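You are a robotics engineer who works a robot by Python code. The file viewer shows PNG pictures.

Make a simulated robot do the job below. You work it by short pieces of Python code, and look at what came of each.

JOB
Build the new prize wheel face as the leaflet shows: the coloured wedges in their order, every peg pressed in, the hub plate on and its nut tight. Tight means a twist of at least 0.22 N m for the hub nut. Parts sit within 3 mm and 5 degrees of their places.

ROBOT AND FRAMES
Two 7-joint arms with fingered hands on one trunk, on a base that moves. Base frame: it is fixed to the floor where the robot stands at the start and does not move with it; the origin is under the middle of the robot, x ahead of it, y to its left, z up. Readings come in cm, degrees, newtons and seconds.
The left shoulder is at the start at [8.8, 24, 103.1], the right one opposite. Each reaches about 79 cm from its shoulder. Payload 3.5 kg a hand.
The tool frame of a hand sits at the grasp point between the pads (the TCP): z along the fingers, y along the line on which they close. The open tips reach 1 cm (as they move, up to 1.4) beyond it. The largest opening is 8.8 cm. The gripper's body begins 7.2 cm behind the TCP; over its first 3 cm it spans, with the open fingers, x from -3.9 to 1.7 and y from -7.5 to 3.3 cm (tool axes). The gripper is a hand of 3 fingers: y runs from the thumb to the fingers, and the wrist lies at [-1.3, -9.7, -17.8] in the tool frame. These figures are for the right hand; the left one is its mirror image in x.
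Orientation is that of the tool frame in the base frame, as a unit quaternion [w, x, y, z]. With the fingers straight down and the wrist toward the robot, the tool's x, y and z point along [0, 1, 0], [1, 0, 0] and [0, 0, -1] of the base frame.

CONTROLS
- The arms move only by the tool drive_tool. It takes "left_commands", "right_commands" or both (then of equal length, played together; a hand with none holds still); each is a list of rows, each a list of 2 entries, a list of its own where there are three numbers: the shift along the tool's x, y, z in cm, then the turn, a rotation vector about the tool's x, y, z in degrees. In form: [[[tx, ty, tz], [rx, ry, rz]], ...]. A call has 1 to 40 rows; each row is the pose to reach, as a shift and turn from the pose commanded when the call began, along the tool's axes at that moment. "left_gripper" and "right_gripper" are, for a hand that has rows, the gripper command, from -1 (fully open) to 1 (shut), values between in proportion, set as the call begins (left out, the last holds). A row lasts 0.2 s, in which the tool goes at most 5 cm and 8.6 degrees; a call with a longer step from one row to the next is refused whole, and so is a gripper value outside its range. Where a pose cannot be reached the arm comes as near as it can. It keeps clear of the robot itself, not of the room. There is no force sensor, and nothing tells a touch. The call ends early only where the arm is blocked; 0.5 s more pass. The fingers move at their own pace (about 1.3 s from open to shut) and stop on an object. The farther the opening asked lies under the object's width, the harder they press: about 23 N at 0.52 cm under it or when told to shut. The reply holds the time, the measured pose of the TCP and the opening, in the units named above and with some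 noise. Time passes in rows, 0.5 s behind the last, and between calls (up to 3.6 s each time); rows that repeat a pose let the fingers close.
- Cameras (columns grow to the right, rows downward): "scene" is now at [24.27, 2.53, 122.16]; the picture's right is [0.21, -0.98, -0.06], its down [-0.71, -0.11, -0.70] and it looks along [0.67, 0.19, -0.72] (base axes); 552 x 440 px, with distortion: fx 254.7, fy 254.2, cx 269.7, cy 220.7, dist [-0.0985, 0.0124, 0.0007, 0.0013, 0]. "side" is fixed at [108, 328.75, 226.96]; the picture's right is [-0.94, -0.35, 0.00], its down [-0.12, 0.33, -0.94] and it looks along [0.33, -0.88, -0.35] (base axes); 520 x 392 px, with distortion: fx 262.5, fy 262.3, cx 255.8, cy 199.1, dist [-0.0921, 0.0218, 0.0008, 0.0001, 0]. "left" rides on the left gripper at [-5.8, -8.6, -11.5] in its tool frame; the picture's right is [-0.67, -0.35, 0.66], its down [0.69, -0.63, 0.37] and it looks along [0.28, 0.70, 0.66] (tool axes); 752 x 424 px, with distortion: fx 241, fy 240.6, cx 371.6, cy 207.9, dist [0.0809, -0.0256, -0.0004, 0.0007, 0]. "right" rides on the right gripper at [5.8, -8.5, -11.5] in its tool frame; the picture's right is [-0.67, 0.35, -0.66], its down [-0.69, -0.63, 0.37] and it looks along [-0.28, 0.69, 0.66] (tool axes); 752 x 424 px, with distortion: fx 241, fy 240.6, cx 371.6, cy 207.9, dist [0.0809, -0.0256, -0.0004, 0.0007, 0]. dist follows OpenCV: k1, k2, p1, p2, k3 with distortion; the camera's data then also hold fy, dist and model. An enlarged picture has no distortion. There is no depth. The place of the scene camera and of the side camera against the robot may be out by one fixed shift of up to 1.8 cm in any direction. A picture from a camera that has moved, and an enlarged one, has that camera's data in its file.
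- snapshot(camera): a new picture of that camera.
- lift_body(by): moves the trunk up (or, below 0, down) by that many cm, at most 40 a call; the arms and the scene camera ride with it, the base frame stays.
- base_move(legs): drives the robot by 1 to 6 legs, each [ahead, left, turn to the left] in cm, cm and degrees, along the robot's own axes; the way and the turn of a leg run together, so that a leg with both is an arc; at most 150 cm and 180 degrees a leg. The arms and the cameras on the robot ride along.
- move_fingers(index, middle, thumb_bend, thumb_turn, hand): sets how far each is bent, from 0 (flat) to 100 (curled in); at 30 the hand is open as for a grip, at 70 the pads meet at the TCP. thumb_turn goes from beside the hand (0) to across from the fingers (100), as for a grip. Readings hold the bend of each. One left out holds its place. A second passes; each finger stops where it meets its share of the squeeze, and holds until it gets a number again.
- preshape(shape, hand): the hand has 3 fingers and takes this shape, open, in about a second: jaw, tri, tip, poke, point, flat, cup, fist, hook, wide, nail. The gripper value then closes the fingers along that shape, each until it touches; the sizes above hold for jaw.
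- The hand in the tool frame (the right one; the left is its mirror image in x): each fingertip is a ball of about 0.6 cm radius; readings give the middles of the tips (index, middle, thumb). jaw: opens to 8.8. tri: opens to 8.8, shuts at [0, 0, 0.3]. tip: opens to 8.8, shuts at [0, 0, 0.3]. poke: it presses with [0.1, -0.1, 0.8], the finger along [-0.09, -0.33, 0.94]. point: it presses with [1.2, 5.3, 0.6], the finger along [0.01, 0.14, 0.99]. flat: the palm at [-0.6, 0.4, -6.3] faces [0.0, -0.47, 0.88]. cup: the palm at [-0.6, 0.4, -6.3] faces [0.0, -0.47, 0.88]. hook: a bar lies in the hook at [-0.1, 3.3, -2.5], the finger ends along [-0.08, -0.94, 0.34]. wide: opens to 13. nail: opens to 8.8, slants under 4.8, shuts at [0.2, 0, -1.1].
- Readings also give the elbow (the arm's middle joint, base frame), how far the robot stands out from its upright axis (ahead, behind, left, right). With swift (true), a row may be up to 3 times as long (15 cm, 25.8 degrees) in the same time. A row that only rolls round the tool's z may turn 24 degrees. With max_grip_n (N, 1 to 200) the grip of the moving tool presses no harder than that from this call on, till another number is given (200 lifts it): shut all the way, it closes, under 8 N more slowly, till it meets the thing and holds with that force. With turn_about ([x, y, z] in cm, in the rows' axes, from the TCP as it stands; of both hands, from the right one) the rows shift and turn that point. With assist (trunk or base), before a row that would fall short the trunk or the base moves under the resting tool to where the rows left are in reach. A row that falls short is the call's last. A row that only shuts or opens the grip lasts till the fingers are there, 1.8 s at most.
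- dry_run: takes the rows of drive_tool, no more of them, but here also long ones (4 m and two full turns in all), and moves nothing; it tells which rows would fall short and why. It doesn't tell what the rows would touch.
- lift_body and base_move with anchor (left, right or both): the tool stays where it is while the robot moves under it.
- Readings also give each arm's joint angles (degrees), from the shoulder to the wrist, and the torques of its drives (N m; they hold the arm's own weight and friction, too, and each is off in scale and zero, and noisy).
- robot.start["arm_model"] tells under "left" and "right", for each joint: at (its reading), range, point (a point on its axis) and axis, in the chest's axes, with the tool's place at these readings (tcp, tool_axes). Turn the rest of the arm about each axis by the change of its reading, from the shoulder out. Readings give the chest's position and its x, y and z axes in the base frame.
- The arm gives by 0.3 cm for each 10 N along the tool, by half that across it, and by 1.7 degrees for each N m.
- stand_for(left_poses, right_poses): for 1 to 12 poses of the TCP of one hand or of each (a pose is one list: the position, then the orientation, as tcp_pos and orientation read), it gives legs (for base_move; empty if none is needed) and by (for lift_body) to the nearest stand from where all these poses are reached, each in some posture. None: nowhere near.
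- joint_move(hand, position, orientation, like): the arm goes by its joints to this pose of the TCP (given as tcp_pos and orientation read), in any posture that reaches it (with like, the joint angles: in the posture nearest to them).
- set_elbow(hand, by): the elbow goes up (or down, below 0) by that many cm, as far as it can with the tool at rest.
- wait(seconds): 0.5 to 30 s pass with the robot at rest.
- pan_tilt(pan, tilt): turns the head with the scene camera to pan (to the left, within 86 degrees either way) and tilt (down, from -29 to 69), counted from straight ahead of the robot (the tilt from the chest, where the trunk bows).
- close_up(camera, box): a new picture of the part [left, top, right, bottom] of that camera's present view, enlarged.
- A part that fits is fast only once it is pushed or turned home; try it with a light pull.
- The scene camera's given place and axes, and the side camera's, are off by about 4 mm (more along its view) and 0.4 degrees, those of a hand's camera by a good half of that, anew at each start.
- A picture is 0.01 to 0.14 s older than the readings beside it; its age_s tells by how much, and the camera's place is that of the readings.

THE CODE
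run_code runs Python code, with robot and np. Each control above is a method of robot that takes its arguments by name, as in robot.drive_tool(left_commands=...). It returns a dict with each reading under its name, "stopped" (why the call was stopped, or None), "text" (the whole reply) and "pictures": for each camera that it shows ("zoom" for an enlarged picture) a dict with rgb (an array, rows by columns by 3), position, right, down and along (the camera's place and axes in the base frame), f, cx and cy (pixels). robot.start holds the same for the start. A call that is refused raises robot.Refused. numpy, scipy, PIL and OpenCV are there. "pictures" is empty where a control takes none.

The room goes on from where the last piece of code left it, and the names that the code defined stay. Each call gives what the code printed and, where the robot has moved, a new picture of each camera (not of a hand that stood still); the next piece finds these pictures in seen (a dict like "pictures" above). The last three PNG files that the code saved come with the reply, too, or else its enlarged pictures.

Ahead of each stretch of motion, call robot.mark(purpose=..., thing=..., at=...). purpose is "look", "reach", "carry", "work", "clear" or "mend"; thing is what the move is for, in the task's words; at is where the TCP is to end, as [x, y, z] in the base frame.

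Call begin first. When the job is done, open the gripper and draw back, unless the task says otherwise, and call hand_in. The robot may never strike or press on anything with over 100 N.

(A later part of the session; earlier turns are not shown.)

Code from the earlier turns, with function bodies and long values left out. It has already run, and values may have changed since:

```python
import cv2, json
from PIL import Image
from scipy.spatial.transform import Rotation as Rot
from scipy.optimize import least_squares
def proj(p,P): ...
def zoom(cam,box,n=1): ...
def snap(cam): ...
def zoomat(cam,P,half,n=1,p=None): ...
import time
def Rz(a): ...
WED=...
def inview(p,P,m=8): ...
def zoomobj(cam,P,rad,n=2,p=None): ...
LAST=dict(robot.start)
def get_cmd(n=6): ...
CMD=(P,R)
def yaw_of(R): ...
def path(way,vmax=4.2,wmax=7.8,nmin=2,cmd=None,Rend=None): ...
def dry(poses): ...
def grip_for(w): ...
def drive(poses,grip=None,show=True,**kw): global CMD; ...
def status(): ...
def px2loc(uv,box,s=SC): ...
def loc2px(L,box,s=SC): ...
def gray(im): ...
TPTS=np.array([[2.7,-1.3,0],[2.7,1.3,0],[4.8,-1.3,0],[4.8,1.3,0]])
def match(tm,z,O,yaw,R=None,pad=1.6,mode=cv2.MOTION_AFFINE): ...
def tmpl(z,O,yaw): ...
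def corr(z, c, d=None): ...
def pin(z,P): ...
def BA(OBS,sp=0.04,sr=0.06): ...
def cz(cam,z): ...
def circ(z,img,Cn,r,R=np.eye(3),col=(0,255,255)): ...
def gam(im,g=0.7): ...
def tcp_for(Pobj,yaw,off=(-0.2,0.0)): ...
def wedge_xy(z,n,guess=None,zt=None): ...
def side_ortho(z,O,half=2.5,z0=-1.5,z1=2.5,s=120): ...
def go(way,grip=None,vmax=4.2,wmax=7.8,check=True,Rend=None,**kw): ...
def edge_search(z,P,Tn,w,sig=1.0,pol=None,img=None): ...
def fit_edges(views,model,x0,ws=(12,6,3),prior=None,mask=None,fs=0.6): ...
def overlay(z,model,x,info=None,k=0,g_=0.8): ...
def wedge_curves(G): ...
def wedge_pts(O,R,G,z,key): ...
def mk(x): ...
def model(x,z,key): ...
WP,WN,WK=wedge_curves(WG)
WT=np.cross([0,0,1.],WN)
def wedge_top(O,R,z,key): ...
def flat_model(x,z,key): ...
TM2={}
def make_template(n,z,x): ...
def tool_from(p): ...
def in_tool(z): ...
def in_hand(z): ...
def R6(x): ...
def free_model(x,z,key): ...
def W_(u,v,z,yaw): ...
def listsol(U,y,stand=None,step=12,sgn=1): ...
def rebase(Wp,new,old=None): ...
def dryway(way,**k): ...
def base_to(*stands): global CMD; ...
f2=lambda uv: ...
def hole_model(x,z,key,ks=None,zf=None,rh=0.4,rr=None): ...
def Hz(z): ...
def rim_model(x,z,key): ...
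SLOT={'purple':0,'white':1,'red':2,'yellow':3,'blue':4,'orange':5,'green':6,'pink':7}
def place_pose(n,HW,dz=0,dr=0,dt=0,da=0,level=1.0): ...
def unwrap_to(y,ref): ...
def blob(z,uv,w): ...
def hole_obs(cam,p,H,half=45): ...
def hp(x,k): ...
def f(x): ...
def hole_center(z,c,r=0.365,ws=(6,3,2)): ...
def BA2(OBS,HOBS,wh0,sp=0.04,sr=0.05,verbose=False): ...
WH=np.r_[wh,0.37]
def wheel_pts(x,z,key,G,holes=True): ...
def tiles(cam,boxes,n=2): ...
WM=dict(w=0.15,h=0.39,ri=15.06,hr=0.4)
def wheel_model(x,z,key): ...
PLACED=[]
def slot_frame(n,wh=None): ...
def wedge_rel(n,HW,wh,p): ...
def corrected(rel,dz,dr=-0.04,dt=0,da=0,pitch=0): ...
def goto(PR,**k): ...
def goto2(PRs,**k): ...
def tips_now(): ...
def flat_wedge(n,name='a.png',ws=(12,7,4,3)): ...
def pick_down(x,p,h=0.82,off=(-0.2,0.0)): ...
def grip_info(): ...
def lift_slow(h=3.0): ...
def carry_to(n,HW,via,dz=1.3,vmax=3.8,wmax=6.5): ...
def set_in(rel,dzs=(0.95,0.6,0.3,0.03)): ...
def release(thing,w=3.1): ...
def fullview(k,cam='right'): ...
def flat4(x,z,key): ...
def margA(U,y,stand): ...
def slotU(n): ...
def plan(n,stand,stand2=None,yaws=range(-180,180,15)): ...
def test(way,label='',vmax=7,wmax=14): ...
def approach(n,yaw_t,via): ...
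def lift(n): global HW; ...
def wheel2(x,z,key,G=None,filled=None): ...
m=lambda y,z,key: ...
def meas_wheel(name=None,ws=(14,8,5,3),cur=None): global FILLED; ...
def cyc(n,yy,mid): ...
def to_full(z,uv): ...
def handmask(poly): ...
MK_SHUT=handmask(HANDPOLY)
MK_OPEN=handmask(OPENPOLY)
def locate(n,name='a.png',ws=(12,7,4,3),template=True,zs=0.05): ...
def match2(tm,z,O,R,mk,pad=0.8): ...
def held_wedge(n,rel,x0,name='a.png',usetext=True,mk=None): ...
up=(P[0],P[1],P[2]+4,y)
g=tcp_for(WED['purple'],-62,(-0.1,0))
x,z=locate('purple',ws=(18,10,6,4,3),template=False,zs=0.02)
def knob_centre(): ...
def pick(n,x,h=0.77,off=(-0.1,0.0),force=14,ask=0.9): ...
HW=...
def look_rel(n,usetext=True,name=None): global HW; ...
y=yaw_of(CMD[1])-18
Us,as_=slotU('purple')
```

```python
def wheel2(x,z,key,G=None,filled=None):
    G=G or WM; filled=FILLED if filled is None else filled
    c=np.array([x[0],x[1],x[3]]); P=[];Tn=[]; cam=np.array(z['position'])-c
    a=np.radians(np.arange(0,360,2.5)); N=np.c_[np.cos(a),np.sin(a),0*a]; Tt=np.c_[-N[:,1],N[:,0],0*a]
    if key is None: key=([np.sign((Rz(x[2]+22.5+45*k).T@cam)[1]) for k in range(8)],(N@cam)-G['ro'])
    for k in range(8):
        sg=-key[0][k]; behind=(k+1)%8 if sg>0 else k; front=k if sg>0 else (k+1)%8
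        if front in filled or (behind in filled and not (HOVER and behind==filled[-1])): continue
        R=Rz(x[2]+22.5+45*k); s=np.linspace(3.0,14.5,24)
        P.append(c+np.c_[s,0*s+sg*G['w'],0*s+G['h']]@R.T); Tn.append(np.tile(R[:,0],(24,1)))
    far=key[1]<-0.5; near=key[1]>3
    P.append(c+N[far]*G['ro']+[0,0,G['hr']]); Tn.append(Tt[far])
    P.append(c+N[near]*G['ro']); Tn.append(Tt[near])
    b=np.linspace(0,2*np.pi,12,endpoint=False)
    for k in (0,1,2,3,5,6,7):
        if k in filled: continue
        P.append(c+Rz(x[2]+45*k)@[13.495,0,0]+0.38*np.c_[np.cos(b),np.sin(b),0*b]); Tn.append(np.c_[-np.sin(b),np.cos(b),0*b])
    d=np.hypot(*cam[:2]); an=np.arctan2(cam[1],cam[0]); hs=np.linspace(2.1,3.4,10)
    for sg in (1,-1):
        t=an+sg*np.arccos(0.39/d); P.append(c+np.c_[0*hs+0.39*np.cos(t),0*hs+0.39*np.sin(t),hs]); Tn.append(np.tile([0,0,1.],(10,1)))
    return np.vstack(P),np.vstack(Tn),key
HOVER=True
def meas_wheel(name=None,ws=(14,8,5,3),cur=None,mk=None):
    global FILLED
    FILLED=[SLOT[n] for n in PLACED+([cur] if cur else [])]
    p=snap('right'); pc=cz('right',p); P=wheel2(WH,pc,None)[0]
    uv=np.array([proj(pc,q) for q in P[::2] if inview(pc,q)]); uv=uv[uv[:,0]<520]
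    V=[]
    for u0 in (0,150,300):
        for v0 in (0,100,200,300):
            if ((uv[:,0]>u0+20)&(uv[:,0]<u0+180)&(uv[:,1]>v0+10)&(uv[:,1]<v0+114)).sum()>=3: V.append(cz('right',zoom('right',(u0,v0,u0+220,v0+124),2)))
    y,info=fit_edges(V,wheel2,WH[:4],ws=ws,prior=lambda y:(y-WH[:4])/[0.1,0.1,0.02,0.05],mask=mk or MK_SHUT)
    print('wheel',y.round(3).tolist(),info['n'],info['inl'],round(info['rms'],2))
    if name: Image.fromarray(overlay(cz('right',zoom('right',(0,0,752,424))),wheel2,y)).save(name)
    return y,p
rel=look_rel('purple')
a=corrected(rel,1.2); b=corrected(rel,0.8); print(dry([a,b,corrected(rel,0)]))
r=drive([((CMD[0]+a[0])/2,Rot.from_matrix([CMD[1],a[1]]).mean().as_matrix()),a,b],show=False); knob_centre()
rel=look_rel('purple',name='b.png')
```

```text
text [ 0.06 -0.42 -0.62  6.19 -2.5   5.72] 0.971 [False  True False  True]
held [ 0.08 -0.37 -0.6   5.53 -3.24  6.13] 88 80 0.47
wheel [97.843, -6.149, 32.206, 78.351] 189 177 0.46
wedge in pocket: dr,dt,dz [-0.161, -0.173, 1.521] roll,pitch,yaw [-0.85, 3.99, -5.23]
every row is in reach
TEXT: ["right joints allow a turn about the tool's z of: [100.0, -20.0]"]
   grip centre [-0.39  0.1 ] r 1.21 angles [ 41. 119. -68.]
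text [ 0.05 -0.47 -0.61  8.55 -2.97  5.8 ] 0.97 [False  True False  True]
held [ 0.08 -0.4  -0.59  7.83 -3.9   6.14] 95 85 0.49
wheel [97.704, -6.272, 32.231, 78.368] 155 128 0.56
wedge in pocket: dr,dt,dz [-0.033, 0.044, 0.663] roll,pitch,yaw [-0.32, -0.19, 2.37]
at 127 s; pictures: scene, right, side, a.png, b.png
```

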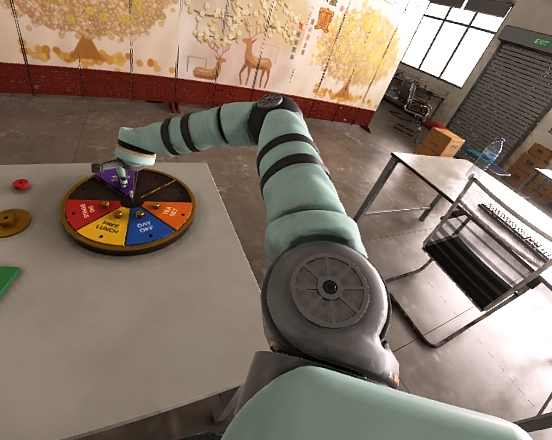

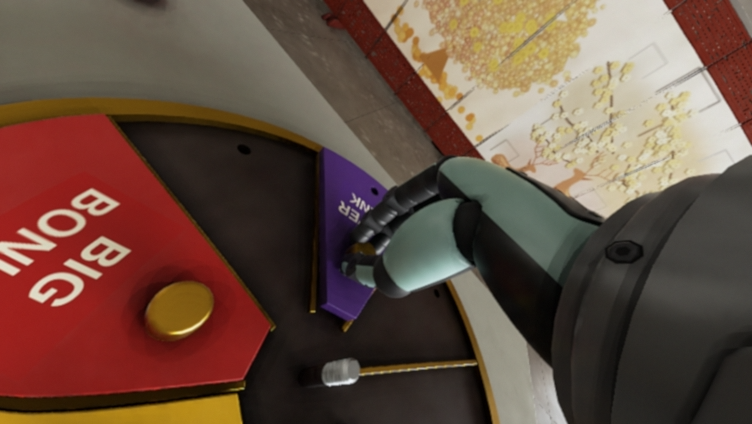

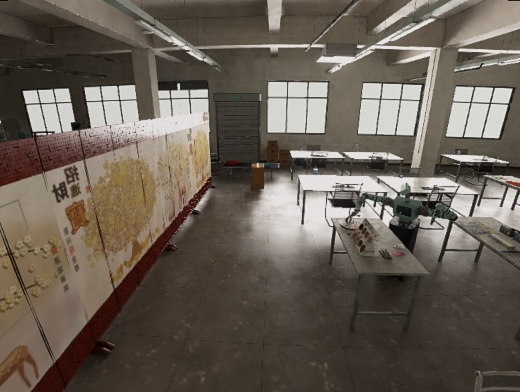

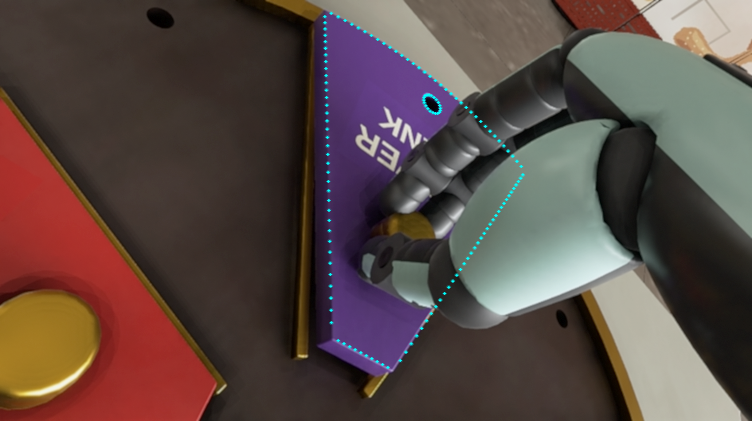

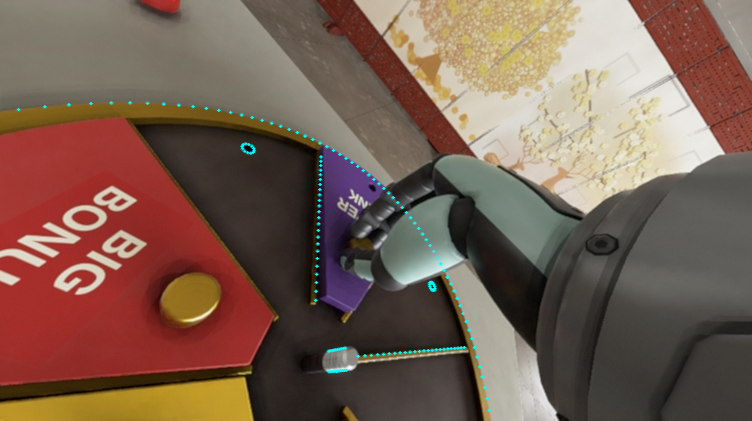

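```python
r=set_in(rel,(0.66,0.45,0.25,0.05)); print(np.array(LAST['right_tcp_pos'])-CMD[0]); knob_centre()
HOVER=False; rel=look_rel('purple')
Os,Rs=slot_frame('purple'); z=zoomat('scene',Os+Rs@[2.5,0,0],46,3); Image.fromarray(cv2.resize(gam(z['rgb'])[110:330,100:450],None,fx=2.5,fy=2.5,interpolation=cv2.INTER_CUBIC)).save('b.png')
```

```text
TEXT: ["right joints allow a turn about the tool's z of: [90.0, -30.0]"]
[ 0.02 -0.17  0.42]
   grip centre [-0.43  0.18] r 1.29 angles [ 35. 120. -68.]
text [ 0.12 -0.48 -0.62 10.27 -4.27  5.81] 0.969 [False  True False  True]
held [ 0.08 -0.36 -0.5   9.53 -4.59  6.66] 101 83 0.51
wheel [97.682, -6.252, 32.21, 78.368] 119 106 0.48
wedge in pocket: dr,dt,dz [-0.102, 0.027, 0.702] roll,pitch,yaw [-0.86, 0.56, 1.65]
at 128 s; pictures: scene, side, a.png, b.png
```

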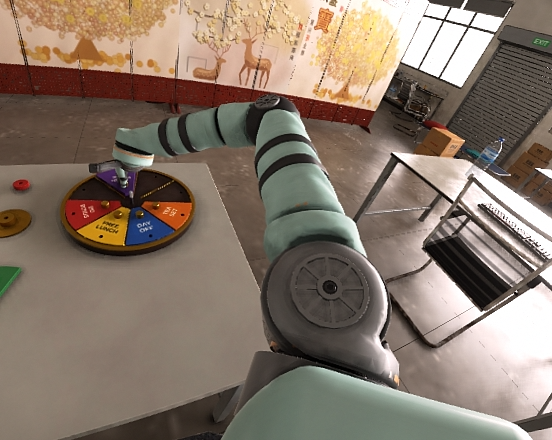

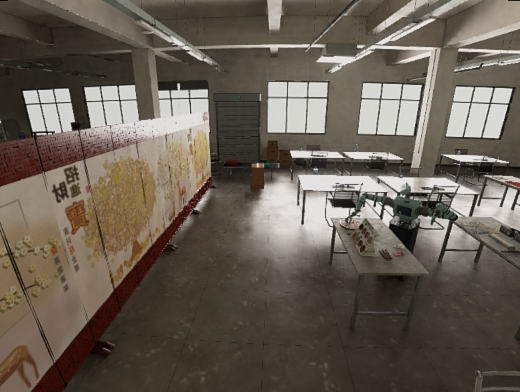

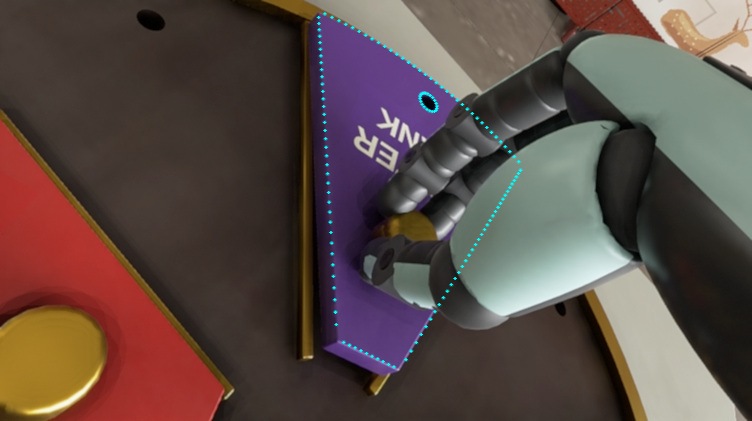

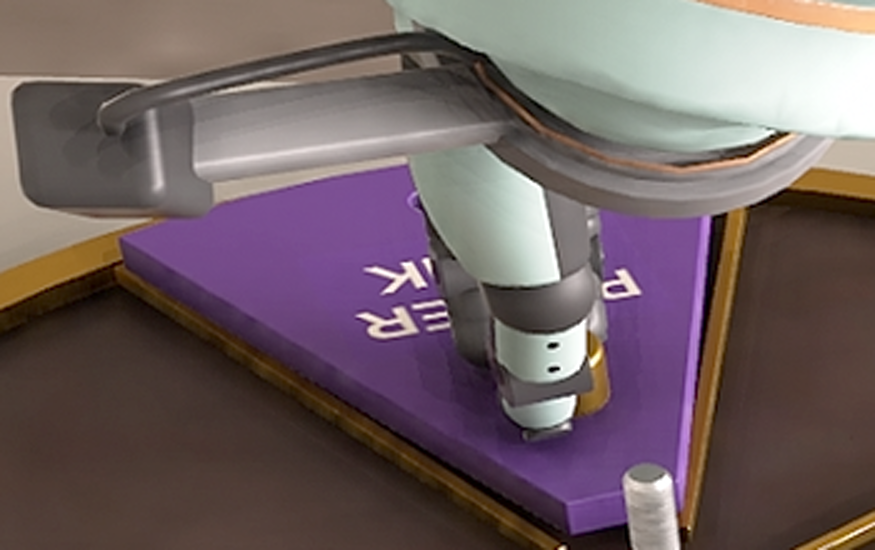

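```python
def corrected_from(rel,base,dz,dr=-0.03,dt=0,da=0):
    Ow,Rw,Os,Rs=rel; Rd=Rs@Rz(da); Od=Os+Rs@[dr,dt,dz]; dR=Rd@Rw.T; return Od+dR@(base[0]-Ow),dR@base[1]
Pt,Rt=tool_from(snap('right')); print(Pt-CMD[0],Rot.from_matrix(Rt@CMD[1].T).as_rotvec(degrees=True))
robot.mark(purpose='mend',thing='purple wedge',at=[float(v) for v in CMD[0]])
base=(CMD[0]+[0,0,0.45],CMD[1])
r=drive([(base[0]+[0,0,0.3],base[1]),corrected_from(rel,base,1.02,da=1.0),corrected_from(rel,base,1.02)],show=False); knob_centre(); print(np.array(LAST['right_tcp_pos'])-CMD[0])
HOVER=True; rel=look_rel('purple')
```

```text
[-0.06 -0.08  0.48] [-0.05 -0.17  0.02]
TEXT: ["right joints allow a turn about the tool's z of: [90.0, -30.0]"]
   grip centre [-0.58  0.05] r 1.24 angles [ 34. 108. -66.]
[0.03 0.02 0.02]
text [ 0.01 -0.48 -0.56  9.86 -4.59  6.15] 0.97 [False  True False  True]
held [ 0.06 -0.43 -0.59  9.26 -5.35  6.33] 98 90 0.43
wheel [97.573, -6.258, 32.126, 78.4] 149 111 0.52
wedge in pocket: dr,dt,dz [0.099, -0.294, 1.031] roll,pitch,yaw [-0.66, -0.15, -0.38]
at 130 s; pictures: scene, right, side, a.png
```

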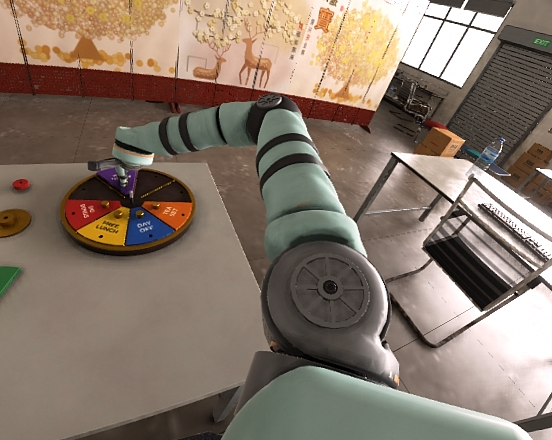

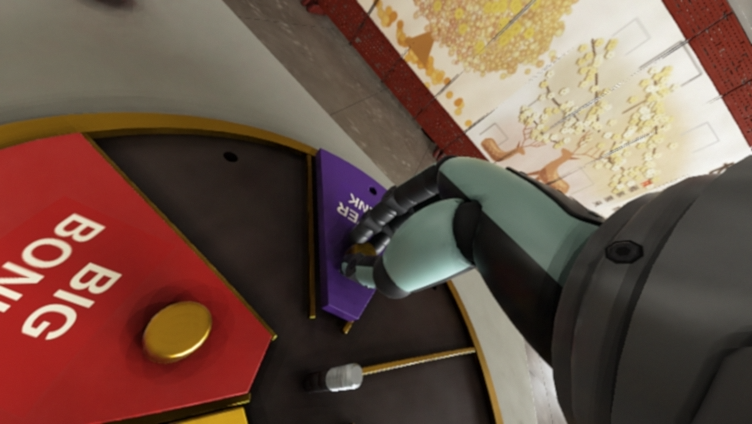

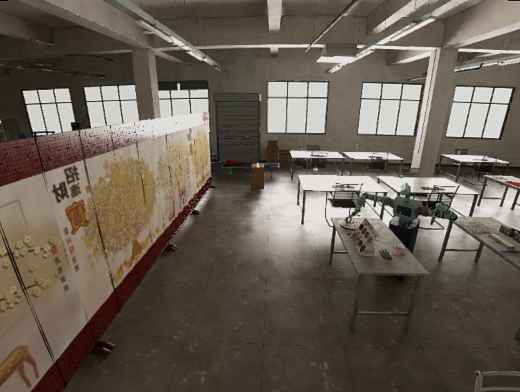

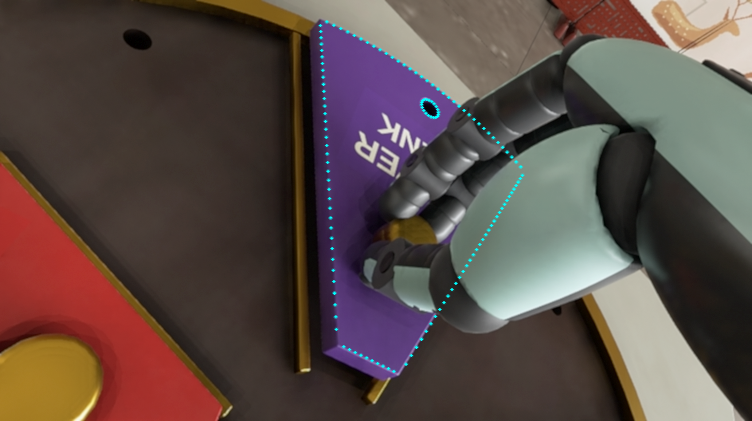

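```python
SCD=np.zeros(6)
def scene_on_wheel(wh,name=None):
    """the scene picture of the wheel, with the camera's place fitted to the wheel as the hand camera found it"""
    global SCD
    c=np.array([wh[0],wh[1],wh[3]]); z0=cz('scene',zoomobj('scene',c,17,4))
    def mv(z,d): return corr(z,np.zeros(6),d)
    # move the wheel instead of the camera (same thing), 6 DoF
    def model(d,z,key):
        P,Tn,key=wheel2(wh,z,key); Rm=Rot.from_rotvec(d[3:],degrees=True).as_matrix()
        return (P-c)@Rm.T+c+d[:3],Tn@Rm.T,key
    d,info=fit_edges([z0],model,SCD,ws=(14,9,5,3,2),prior=lambda d:d/[0.5,0.5,0.5,0.1,0.1,0.1]); SCD=d
    print('scene on wheel',d,info['n'],info['inl'],round(info['rms'],2))
    if name: Image.fromarray(overlay(z0,model,d)).save(name)
    Rm=Rot.from_rotvec(d[3:],degrees=True).as_matrix()
    def fix(z):
        z=cz('scene',z); q=dict(z); q['position']=Rm.T@(z['position']-c-d[:3])+c
        for k in ('right','down','along'): q[k]=Rm.T@z[k]
        return q
    return fix
def joint_rel(n,name='b.png',mk=None):
    wh,p=meas_wheel(cur=n,mk=mk); Ow,Rw,Os,Rs=wedge_rel(n,HW,wh,p); fix=scene_on_wheel(wh,'c.png')
    zs=fix(zoomobj('scene',Ow+Rw@[2.5,0,0],7.5,4)); zh=cz('right',zoomobj('right',Ow+Rw@[2.5,0,0],7.2,3,cz('right',p)))
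    def model(d,z,key): return wedge_top(Ow+d[:3],Rot.from_rotvec(d[3:],degrees=True).as_matrix()@Rw,z,key)
    m=lambda z,uv: (mk or MK_SHUT)(z,uv) if z is zh else np.ones(len(uv),bool)
    d,info=fit_edges([zh,zs],model,np.zeros(6),ws=(5,3,2),mask=m,prior=lambda d:d/[0.2,0.2,0.2,2,2,2]); print('joint',d,info['n'],info['inl'],round(info['rms'],2))
    im=overlay(cv_up(zs,2),model,d); Image.fromarray(im).save(name)
    O2=Ow+d[:3]; R2=Rot.from_rotvec(d[3:],degrees=True).as_matrix()@Rw
    print('joint: dr,dt,dz',(Rs.T@(O2-Os)).round(3).tolist(),'roll,pitch,yaw',Rot.from_matrix(Rs.T@R2).as_rotvec(degrees=True).round(2).tolist())
    return O2,R2,Os,Rs
def cv_up(z,s):
    q=dict(z); q['rgb']=cv2.resize(z['rgb'],None,fx=s,fy=s,interpolation=cv2.INTER_CUBIC); q['f']=z['f']*s; q['cx']=(z['cx']+0.5)*s-0.5; q['cy']=(z['cy']+0.5)*s-0.5; return q
rel=joint_rel('purple')
```

```text
wheel [97.573, -6.257, 32.126, 78.402] 149 111 0.52
wedge in pocket: dr,dt,dz [0.099, -0.295, 1.03] roll,pitch,yaw [-0.66, -0.15, -0.38]
scene on wheel [ 0.36  0.35 -0.32  0.07  0.03  0.1 ] 259 234 0.46
joint [ 0.03 -0.   -0.04  0.1  -0.25  0.19] 107 87 0.56
joint: dr,dt,dz [0.126, -0.317, 0.987] roll,pitch,yaw [-0.71, -0.42, -0.18]
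at 130 s; pictures: c.png, b.png
```

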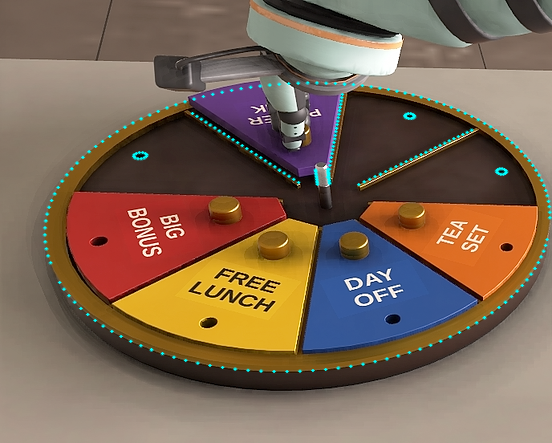

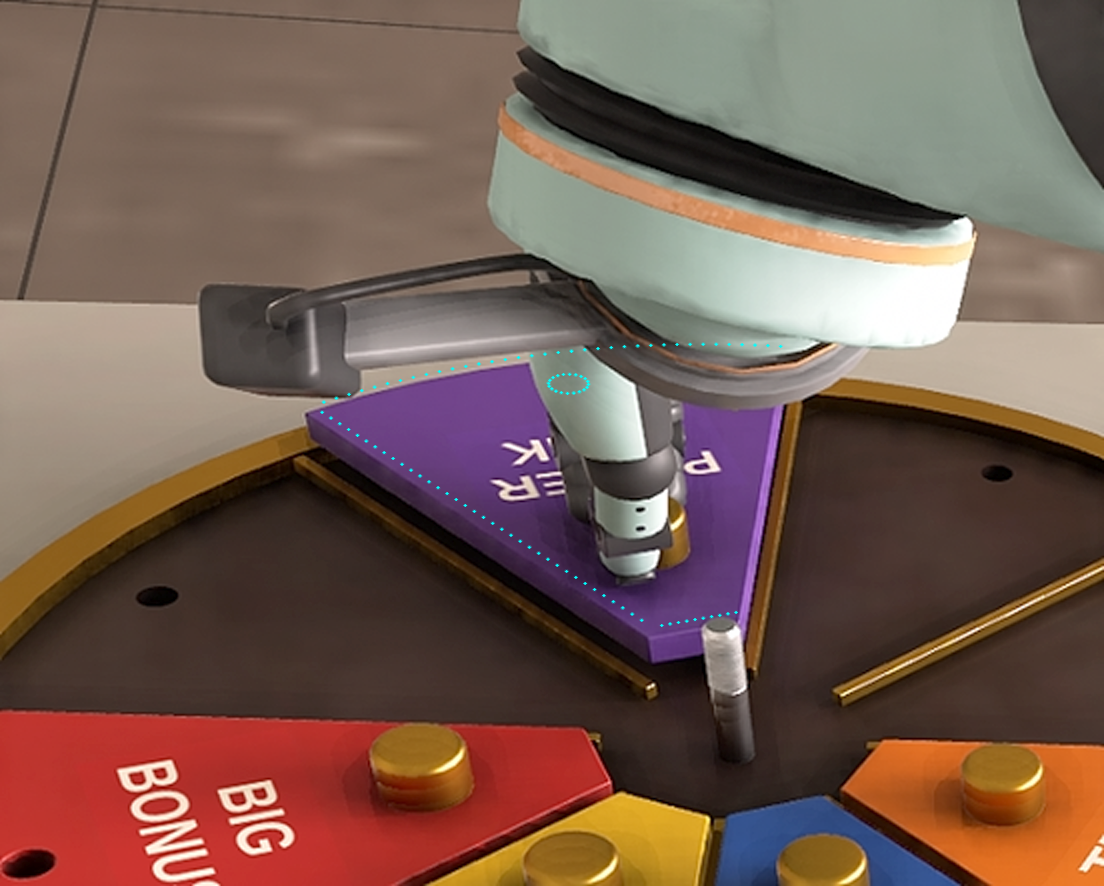

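```python
def joint_rel(n,name='b.png',mk=None,ws=(10,7,4,3,2)):
    wh,p=meas_wheel(cur=n,mk=mk); Ow,Rw,Os,Rs=wedge_rel(n,HW,wh,p); fix=scene_on_wheel(wh)
    zs=fix(zoomobj('scene',Ow+Rw@[2.5,0,0],7.5,4)); zh=cz('right',zoomobj('right',Ow+Rw@[2.5,0,0],7.2,3,cz('right',p)))
    def model(d,z,key):
        O=Ow+d[:3]; R=Rot.from_rotvec(d[3:],degrees=True).as_matrix()@Rw
        if z is zh: return wedge_top(O,R,z,key)
        if key is None: key=(((R.T@(z['position']-O)-WP)*WN).sum(1)>0)&(WK==0)
        Pb=WP[key]-[0,0,TH]
        return np.vstack([WP[~key],Pb])@R.T+O,np.vstack([WT[~key],WT[key]])@R.T,key
    m=lambda z,uv: (mk or MK_SHUT)(z,uv) if z is zh else np.ones(len(uv),bool)
    d,info=fit_edges([zh,zs],model,np.zeros(6),ws=ws,mask=m,prior=lambda d:d/[0.2,0.2,0.2,2,2,2]); print('joint',d,info['n'],info['inl'],round(info['rms'],2))
    im=gam(cv_up(zs,2)['rgb'])
    for u in pin(cv_up(zs,2),model(d,zs,None)[0]): cv2.circle(im,tuple(np.round(u*16).astype(int).tolist()),20,(0,255,255),-1,cv2.LINE_AA,4)
    Image.fromarray(im[250:750,200:950]).save(name); Image.fromarray(overlay(zh,lambda d,z,k:model(d,zh,k),d)).save('a.png')
    O2=Ow+d[:3]; R2=Rot.from_rotvec(d[3:],degrees=True).as_matrix()@Rw
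    print('joint: dr,dt,dz',(Rs.T@(O2-Os)).round(3).tolist(),'roll,pitch,yaw',Rot.from_matrix(Rs.T@R2).as_rotvec(degrees=True).round(2).tolist())
    return O2,R2,Os,Rs
TH=0.78
rel=joint_rel('purple')
wh,p=meas_wheel('c.png',cur='purple')
```

```text
wheel [97.573, -6.257, 32.126, 78.402] 149 111 0.52
wedge in pocket: dr,dt,dz [0.099, -0.295, 1.03] roll,pitch,yaw [-0.66, -0.15, -0.38]
scene on wheel [ 0.36  0.35 -0.32  0.07  0.03  0.1 ] 258 233 0.46
joint [-0.09  0.04  0.1   1.27  1.19  0.48] 136 116 0.54
joint: dr,dt,dz [0.042, -0.21, 1.133] roll,pitch,yaw [1.05, 0.18, 0.1]
wheel [97.573, -6.257, 32.123, 78.401] 148 113 0.52
at 130 s; pictures: b.png, a.png, c.png
```

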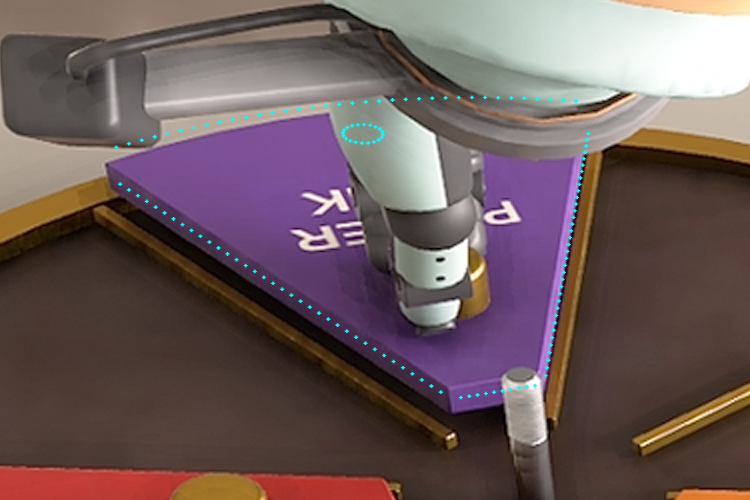

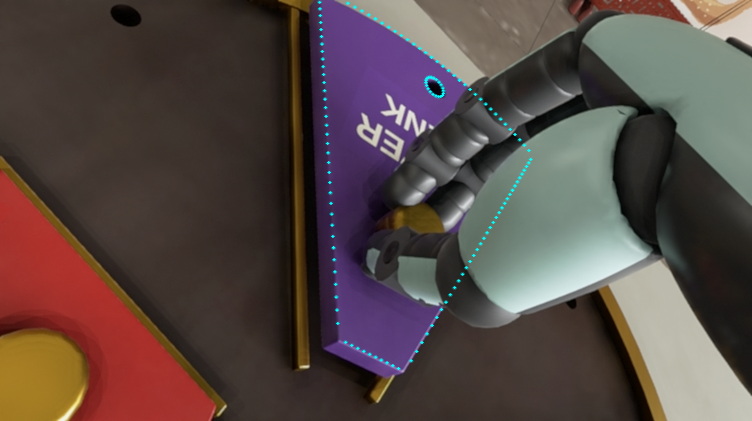

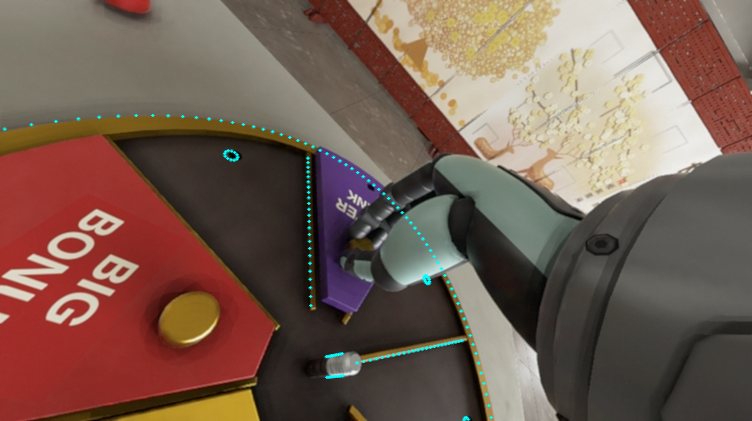

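```python
def meas_wheel(name=None,ws=(9,5,3),cur=None,mk=None,model=None):
    global FILLED
    model=model or wheel2
    FILLED=[SLOT[n] for n in PLACED+([cur] if cur else [])]
    p=snap('right'); pc=cz('right',p); P=model(WH,pc,None)[0]
    uv=np.array([proj(pc,q) for q in P[::2] if inview(pc,q)]); uv=uv[uv[:,0]<520]
    V=[]
    for u0 in (0,150,300):
        for v0 in (0,100,200,300):
            if ((uv[:,0]>u0+20)&(uv[:,0]<u0+180)&(uv[:,1]>v0+10)&(uv[:,1]<v0+114)).sum()>=3: V.append(cz('right',zoom('right',(u0,v0,u0+220,v0+124),2)))
    res=[]
    for d in [(0,0,0),(.17,0,0),(-.17,0,0),(0,.17,0),(0,-.17,0),(.15,.15,0),(-.15,.15,0),(.15,-.15,0),(-.15,-.15,0),(0,0,.13),(0,0,-.13)]:
        y,info=fit_edges(V,model,WH[:4]+[d[0],d[1],0,d[2]],ws=ws,prior=lambda y:(y-WH[:4])/[0.1,0.1,0.02,0.05],mask=mk or MK_SHUT); res.append((info['inl'],y,info))
    res.sort(key=lambda r:-r[0]); _,y,info=res[0]
    print('wheel',y.round(3).tolist(),info['n'],info['inl'],round(info['rms'],2),[r[0] for r in res])
    if name: Image.fromarray(overlay(cz('right',zoom('right',(0,0,752,424))),model,y)).save(name)
    return y,p
t=time.time(); wh,p=meas_wheel('c.png',cur='purple'); print(time.time()-t)
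rel=joint_rel('purple',ws=(6,4,3,2))
```

```text
wheel [97.764, -6.405, 32.179, 78.527] 196 182 0.41 [182, 182, 182, 112, 103, 103, 99, 99, 99, 87, 85]
22.75398015975952
wheel [97.764, -6.405, 32.177, 78.527] 197 182 0.42 [182, 181, 181, 111, 102, 101, 100, 100, 100, 88, 87]
wedge in pocket: dr,dt,dz [0.015, -0.074, 0.905] roll,pitch,yaw [-0.66, -0.15, -0.43]
scene on wheel [ 0.17  0.49 -0.44  0.06  0.03  0.05] 262 236 0.48
joint [ 0.1  -0.01 -0.14  0.31 -0.6   0.45] 196 181 0.49
joint: dr,dt,dz [0.096, -0.142, 0.766] roll,pitch,yaw [-0.72, -0.83, 0.02]
at 130 s; pictures: c.png, b.png, a.png
```

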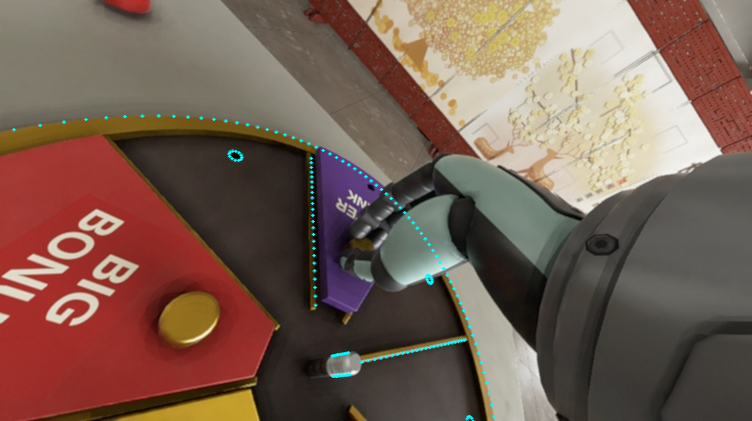

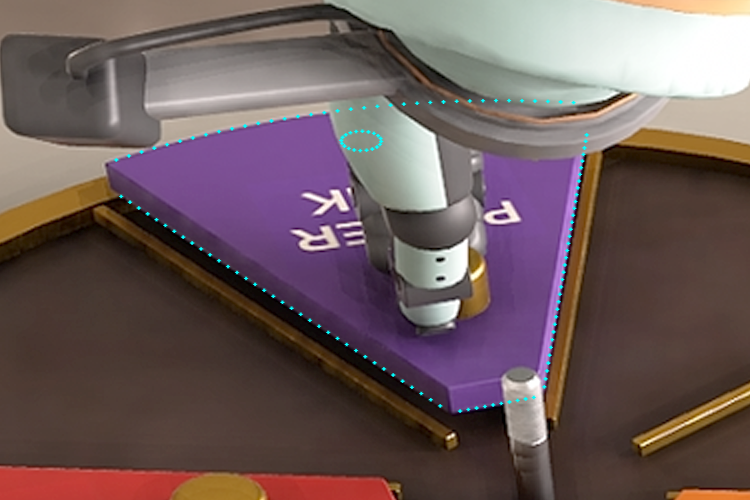

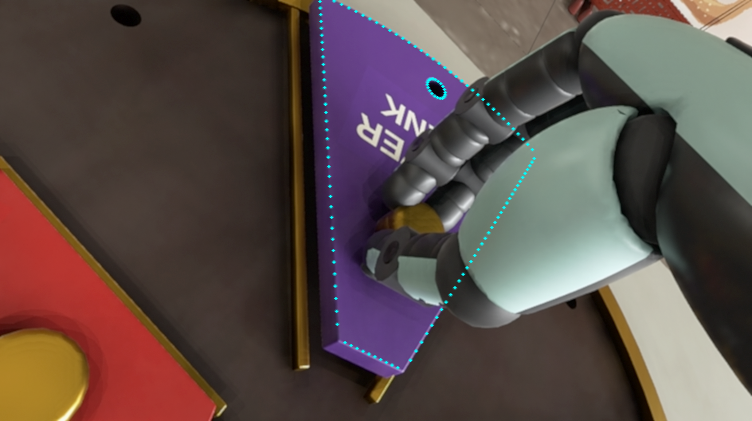

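```python
robot.mark(purpose='carry',thing='purple wedge',at=[float(v) for v in corrected(rel,0.05)[0]])
r=set_in(rel,(0.78,0.6,0.35,0.05)); print(np.array(LAST['right_tcp_pos'])-CMD[0]); knob_centre()
HOVER=False; HW=held_wedge('purple',0,HW); rel=joint_rel('purple',ws=(6,4,3,2))
```

```text
TEXT: ["right joints allow a turn about the tool's z of: [90.0, -30.0]"]
[-0.14  0.02  0.36]
   grip centre [-0.47  0.13] r 1.22 angles [ 39. 117. -67.]
text [ 0.1  -0.54 -0.57  7.65 -5.04  5.97] 0.971 [False  True False  True]
held [ 0.03 -0.38 -0.34  7.07 -5.49  6.62] 87 70 0.43
wheel [97.81, -6.359, 32.208, 78.356] 124 110 0.42 [110, 110, 110, 110, 110, 110, 110, 110, 66, 66, 54]
wedge in pocket: dr,dt,dz [-0.253, 0.232, 0.777] roll,pitch,yaw [-0.22, 0.94, -2.59]
scene on wheel [ 0.11  0.43 -0.26  0.05  0.05 -0.08] 219 209 0.37
joint [ 0.25 -0.06 -0.32 -0.13 -1.56  0.48] 175 150 0.51
joint: dr,dt,dz [-0.074, 0.049, 0.461] roll,pitch,yaw [-1.14, -0.33, -2.13]
at 131 s; pictures: scene, right, side, b.png, a.png
```

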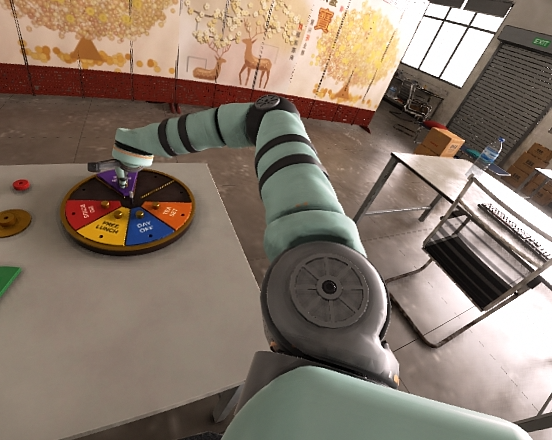

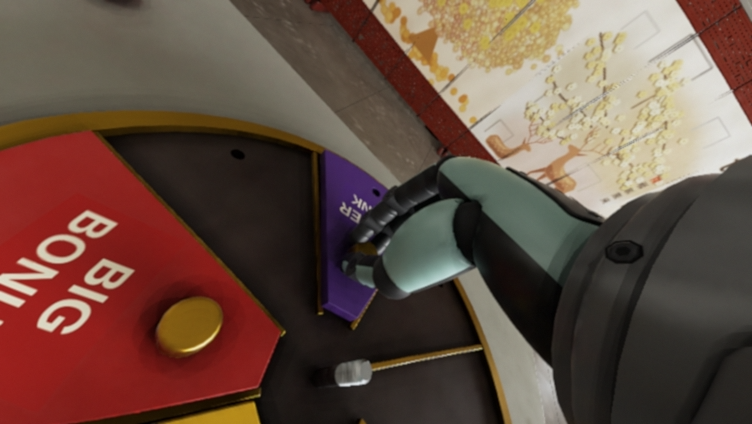

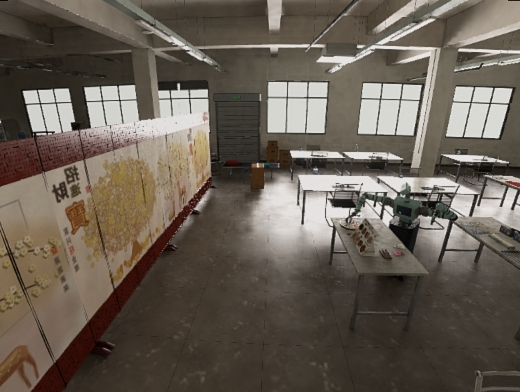

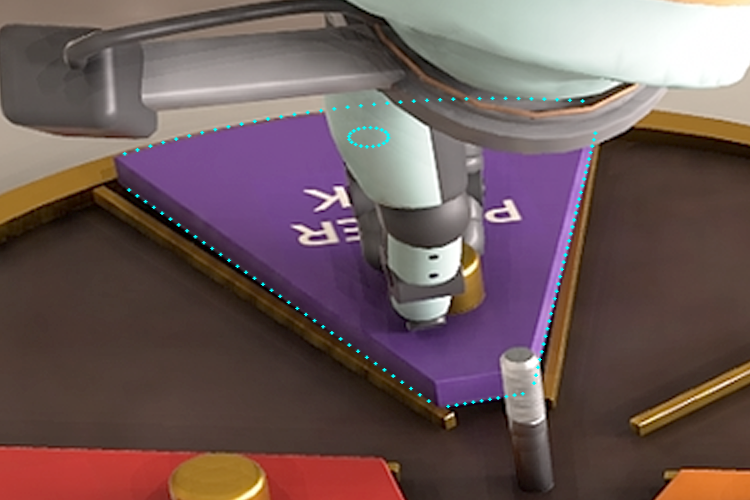

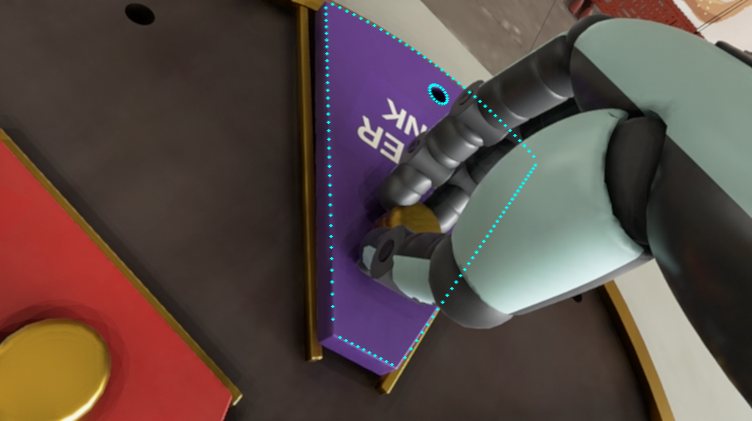

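```python
robot.mark(purpose='work',thing='purple wedge',at=[float(v) for v in CMD[0]])
Ow,Rw,Os,Rs=rel; piv=Ow+Rs@[1.3,0,0]
def about(piv,a,dz,base=None,sh=(0,0,0)):
    P,R=base or CMD; return piv+Rz(a)@(P-piv)+[0,0,dz]+np.array(sh),Rz(a)@R
rows=[about(piv,0.3,0.30),about(piv,1.3,0.30),about(piv,2.3,0.27),about(piv,3.2,0.2),about(piv,3.0,0.08),about(piv,2.3,0.0)]
r=drive(rows,show=False); print(np.array(LAST['right_tcp_pos'])-CMD[0]); knob_centre()
HW[2]=-0.62; HW=held_wedge('purple',0,HW); rel=joint_rel('purple',ws=(8,5,3,2))
```

```text
TEXT: ["right joints allow a turn about the tool's z of: [100.0, -20.0]"]
[ 0.03 -0.02 -0.09]
   grip centre [-0.44  0.14] r 1.25 angles [ 33. 119. -69.]
text [ 0.05 -0.54 -0.58  7.45 -5.05  6.  ] 0.969 [False  True False  True]
held [-0.18 -0.36 -0.18  6.39 -6.29  7.29] 89 79 0.49
code81:16: RuntimeWarning: invalid value encountered in cast
  u=np.round(to_full(z,uv)).astype(int); return M[u[:,1].clip(0,423),u[:,0].clip(0,751)]>0
wheel [97.763, -6.313, 32.305, 78.302] 139 128 0.41 [128, 127, 127, 127, 127, 127, 127, 127, 127, 71, 69]
wedge in pocket: dr,dt,dz [-0.406, 0.14, 0.553] roll,pitch,yaw [-0.75, 1.65, -0.8]
scene on wheel [ 0.17  0.39 -0.21  0.05  0.05 -0.19] 213 201 0.4
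joint [ 0.08 -0.   -0.1   0.02 -0.64  0.96] 148 127 0.58
joint: dr,dt,dz [-0.336, 0.092, 0.449] roll,pitch,yaw [-1.08, 1.09, 0.15]
at 132 s; pictures: scene, right, side, b.png, a.png
```

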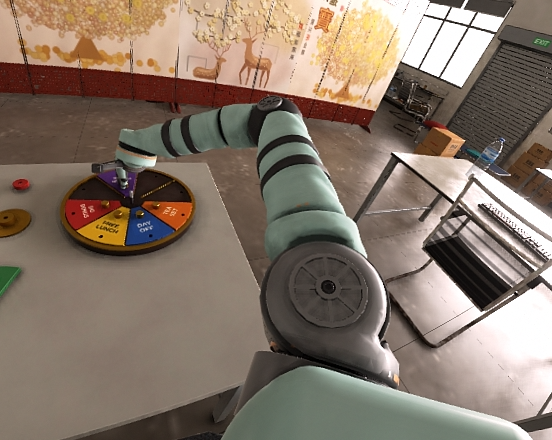

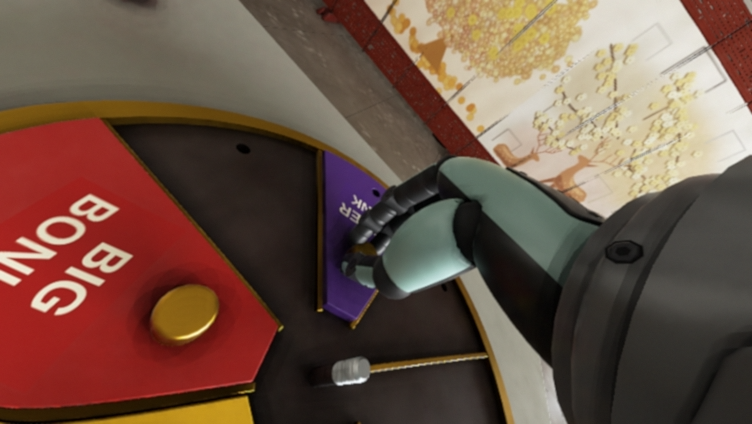

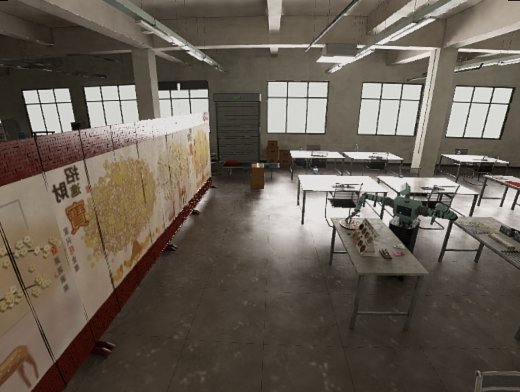

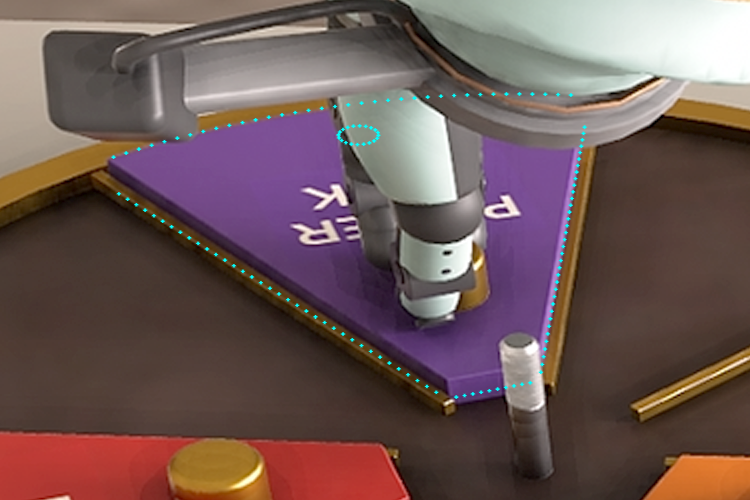

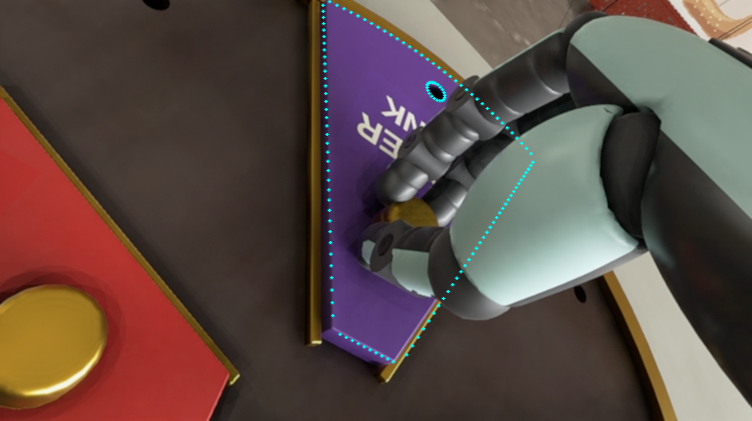

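```python
def seat_check(n,mk=None,name='b.png',scene=True,wp=None):
    mk=mk or MK_SHUT
    wh,p=wp or meas_wheel(cur=n,mk=mk); Os,Rs=slot_frame(n,wh); Ow=Os+[0,0,0.08]; Rw=Rs
    zh=cz('right',zoomobj('right',Ow+Rw@[2.5,0,0],7.2,3,cz('right',p))); V=[zh]
    if scene: zs=scene_on_wheel(wh)(zoomobj('scene',Ow+Rw@[2.5,0,0],7.5,4)); V.append(zs)
    def model(d,z,key): return wedge_top(Ow+d[:3],Rot.from_rotvec(d[3:],degrees=True).as_matrix()@Rw,z,key)
    uv,cc,vis=match2(TM2[n],zh,Ow,Rw,mk); wt=np.where(vis,1,0.3)[:,None]
    def pri(d): return np.r_[d/[0.1,0.1,0.1,1,1,1],2*(wt*(pin(zh,TPTS@(Rot.from_rotvec(d[3:],degrees=True).as_matrix()@Rw).T+Ow+d[:3])-uv)).ravel()]
    m=lambda z,uv: mk(z,uv) if z is zh else np.ones(len(uv),bool)
    d0=least_squares(lambda d:pri(d)*np.r_[[3,3,10,10,10,3],np.ones(8)],np.zeros(6)).x
    d,info=fit_edges(V,model,d0,ws=(4,3,2),mask=m,prior=pri)
    O2=Ow+d[:3]; R2=Rot.from_rotvec(d[3:],degrees=True).as_matrix()@Rw
    print('seat',n,'dr,dt,dz',(Rs.T@(O2-Os)).round(3).tolist(),'roll,pitch,yaw',Rot.from_matrix(Rs.T@R2).as_rotvec(degrees=True).round(2).tolist(),info['n'],info['inl'],round(info['rms'],2),'cc',round(cc,2))
    Image.fromarray(overlay(zh,model,d)).save('a.png')
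    if scene: Image.fromarray(overlay(cv_up(zs,2),model,d)[230:700,200:950]).save(name)
    return O2,R2,Os,Rs
rel=seat_check('purple')
```

```text
wheel [97.763, -6.314, 32.306, 78.302] 140 129 0.43 [129, 129, 128, 128, 128, 128, 128, 127, 92, 75, 75]
scene on wheel [ 0.17  0.39 -0.21  0.05  0.05 -0.19] 213 201 0.4
seat purple dr,dt,dz [-0.141, -0.011, 0.116] roll,pitch,yaw [-0.34, -0.11, -0.07] 160 145 0.49 cc 0.97
at 132 s; pictures: a.png, b.png
```

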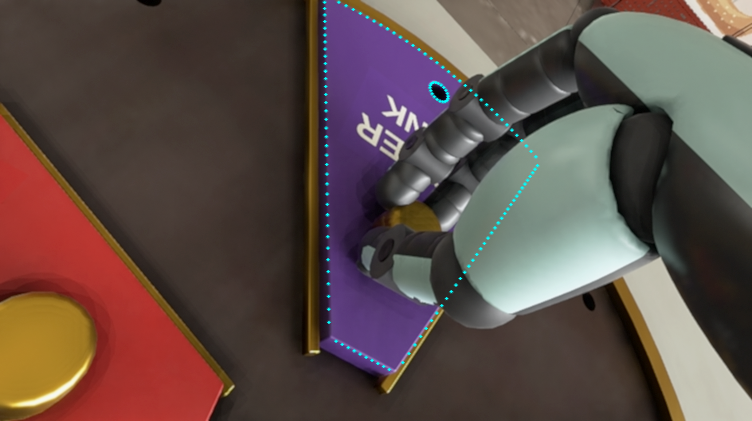

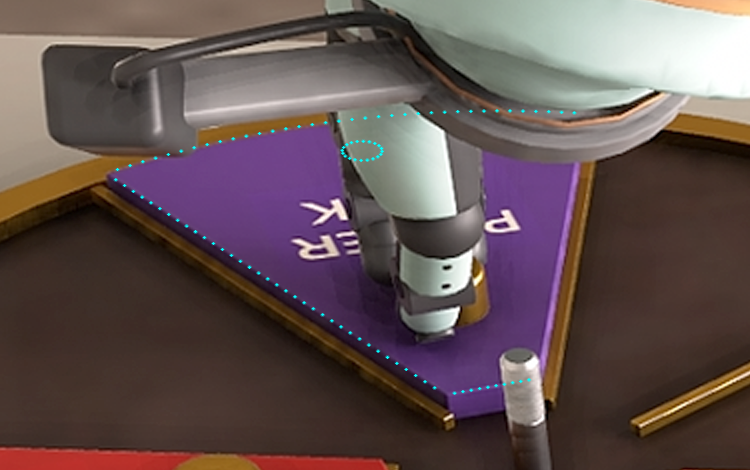

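```python
P,R=CMD; r=drive([(P+Rs@[0.17,0,0],R)],show=False)
r=release('purple wedge',2.7); PLACED.append('purple')
rel=seat_check('purple',mk=MK_OPEN)
```

```text
TEXT: ["right joints allow a turn about the tool's z of: [90.0, -20.0]"]
TEXT: ["right joints allow a turn about the tool's z of: [90.0, -20.0]"]
z 79.89 cmd 79.86 w 2.89 [[0.49, 1.91, 0.26], [-0.86, 2.01, 0.28], [-0.03, -2.02, 0.15]] [58.0, 58.0, 56.0, 100.0]
wheel [97.757, -6.239, 32.175, 78.298] 129 122 0.36 [122, 122, 122, 122, 122, 122, 122, 122, 122, 80, 53]
scene on wheel [ 0.17  0.31 -0.21  0.05  0.05 -0.03] 214 201 0.39
seat purple dr,dt,dz [0.072, -0.023, 0.099] roll,pitch,yaw [-0.74, 0.12, -0.14] 145 132 0.4 cc 0.97
at 135 s; pictures: scene, right, side, a.png, b.png
```

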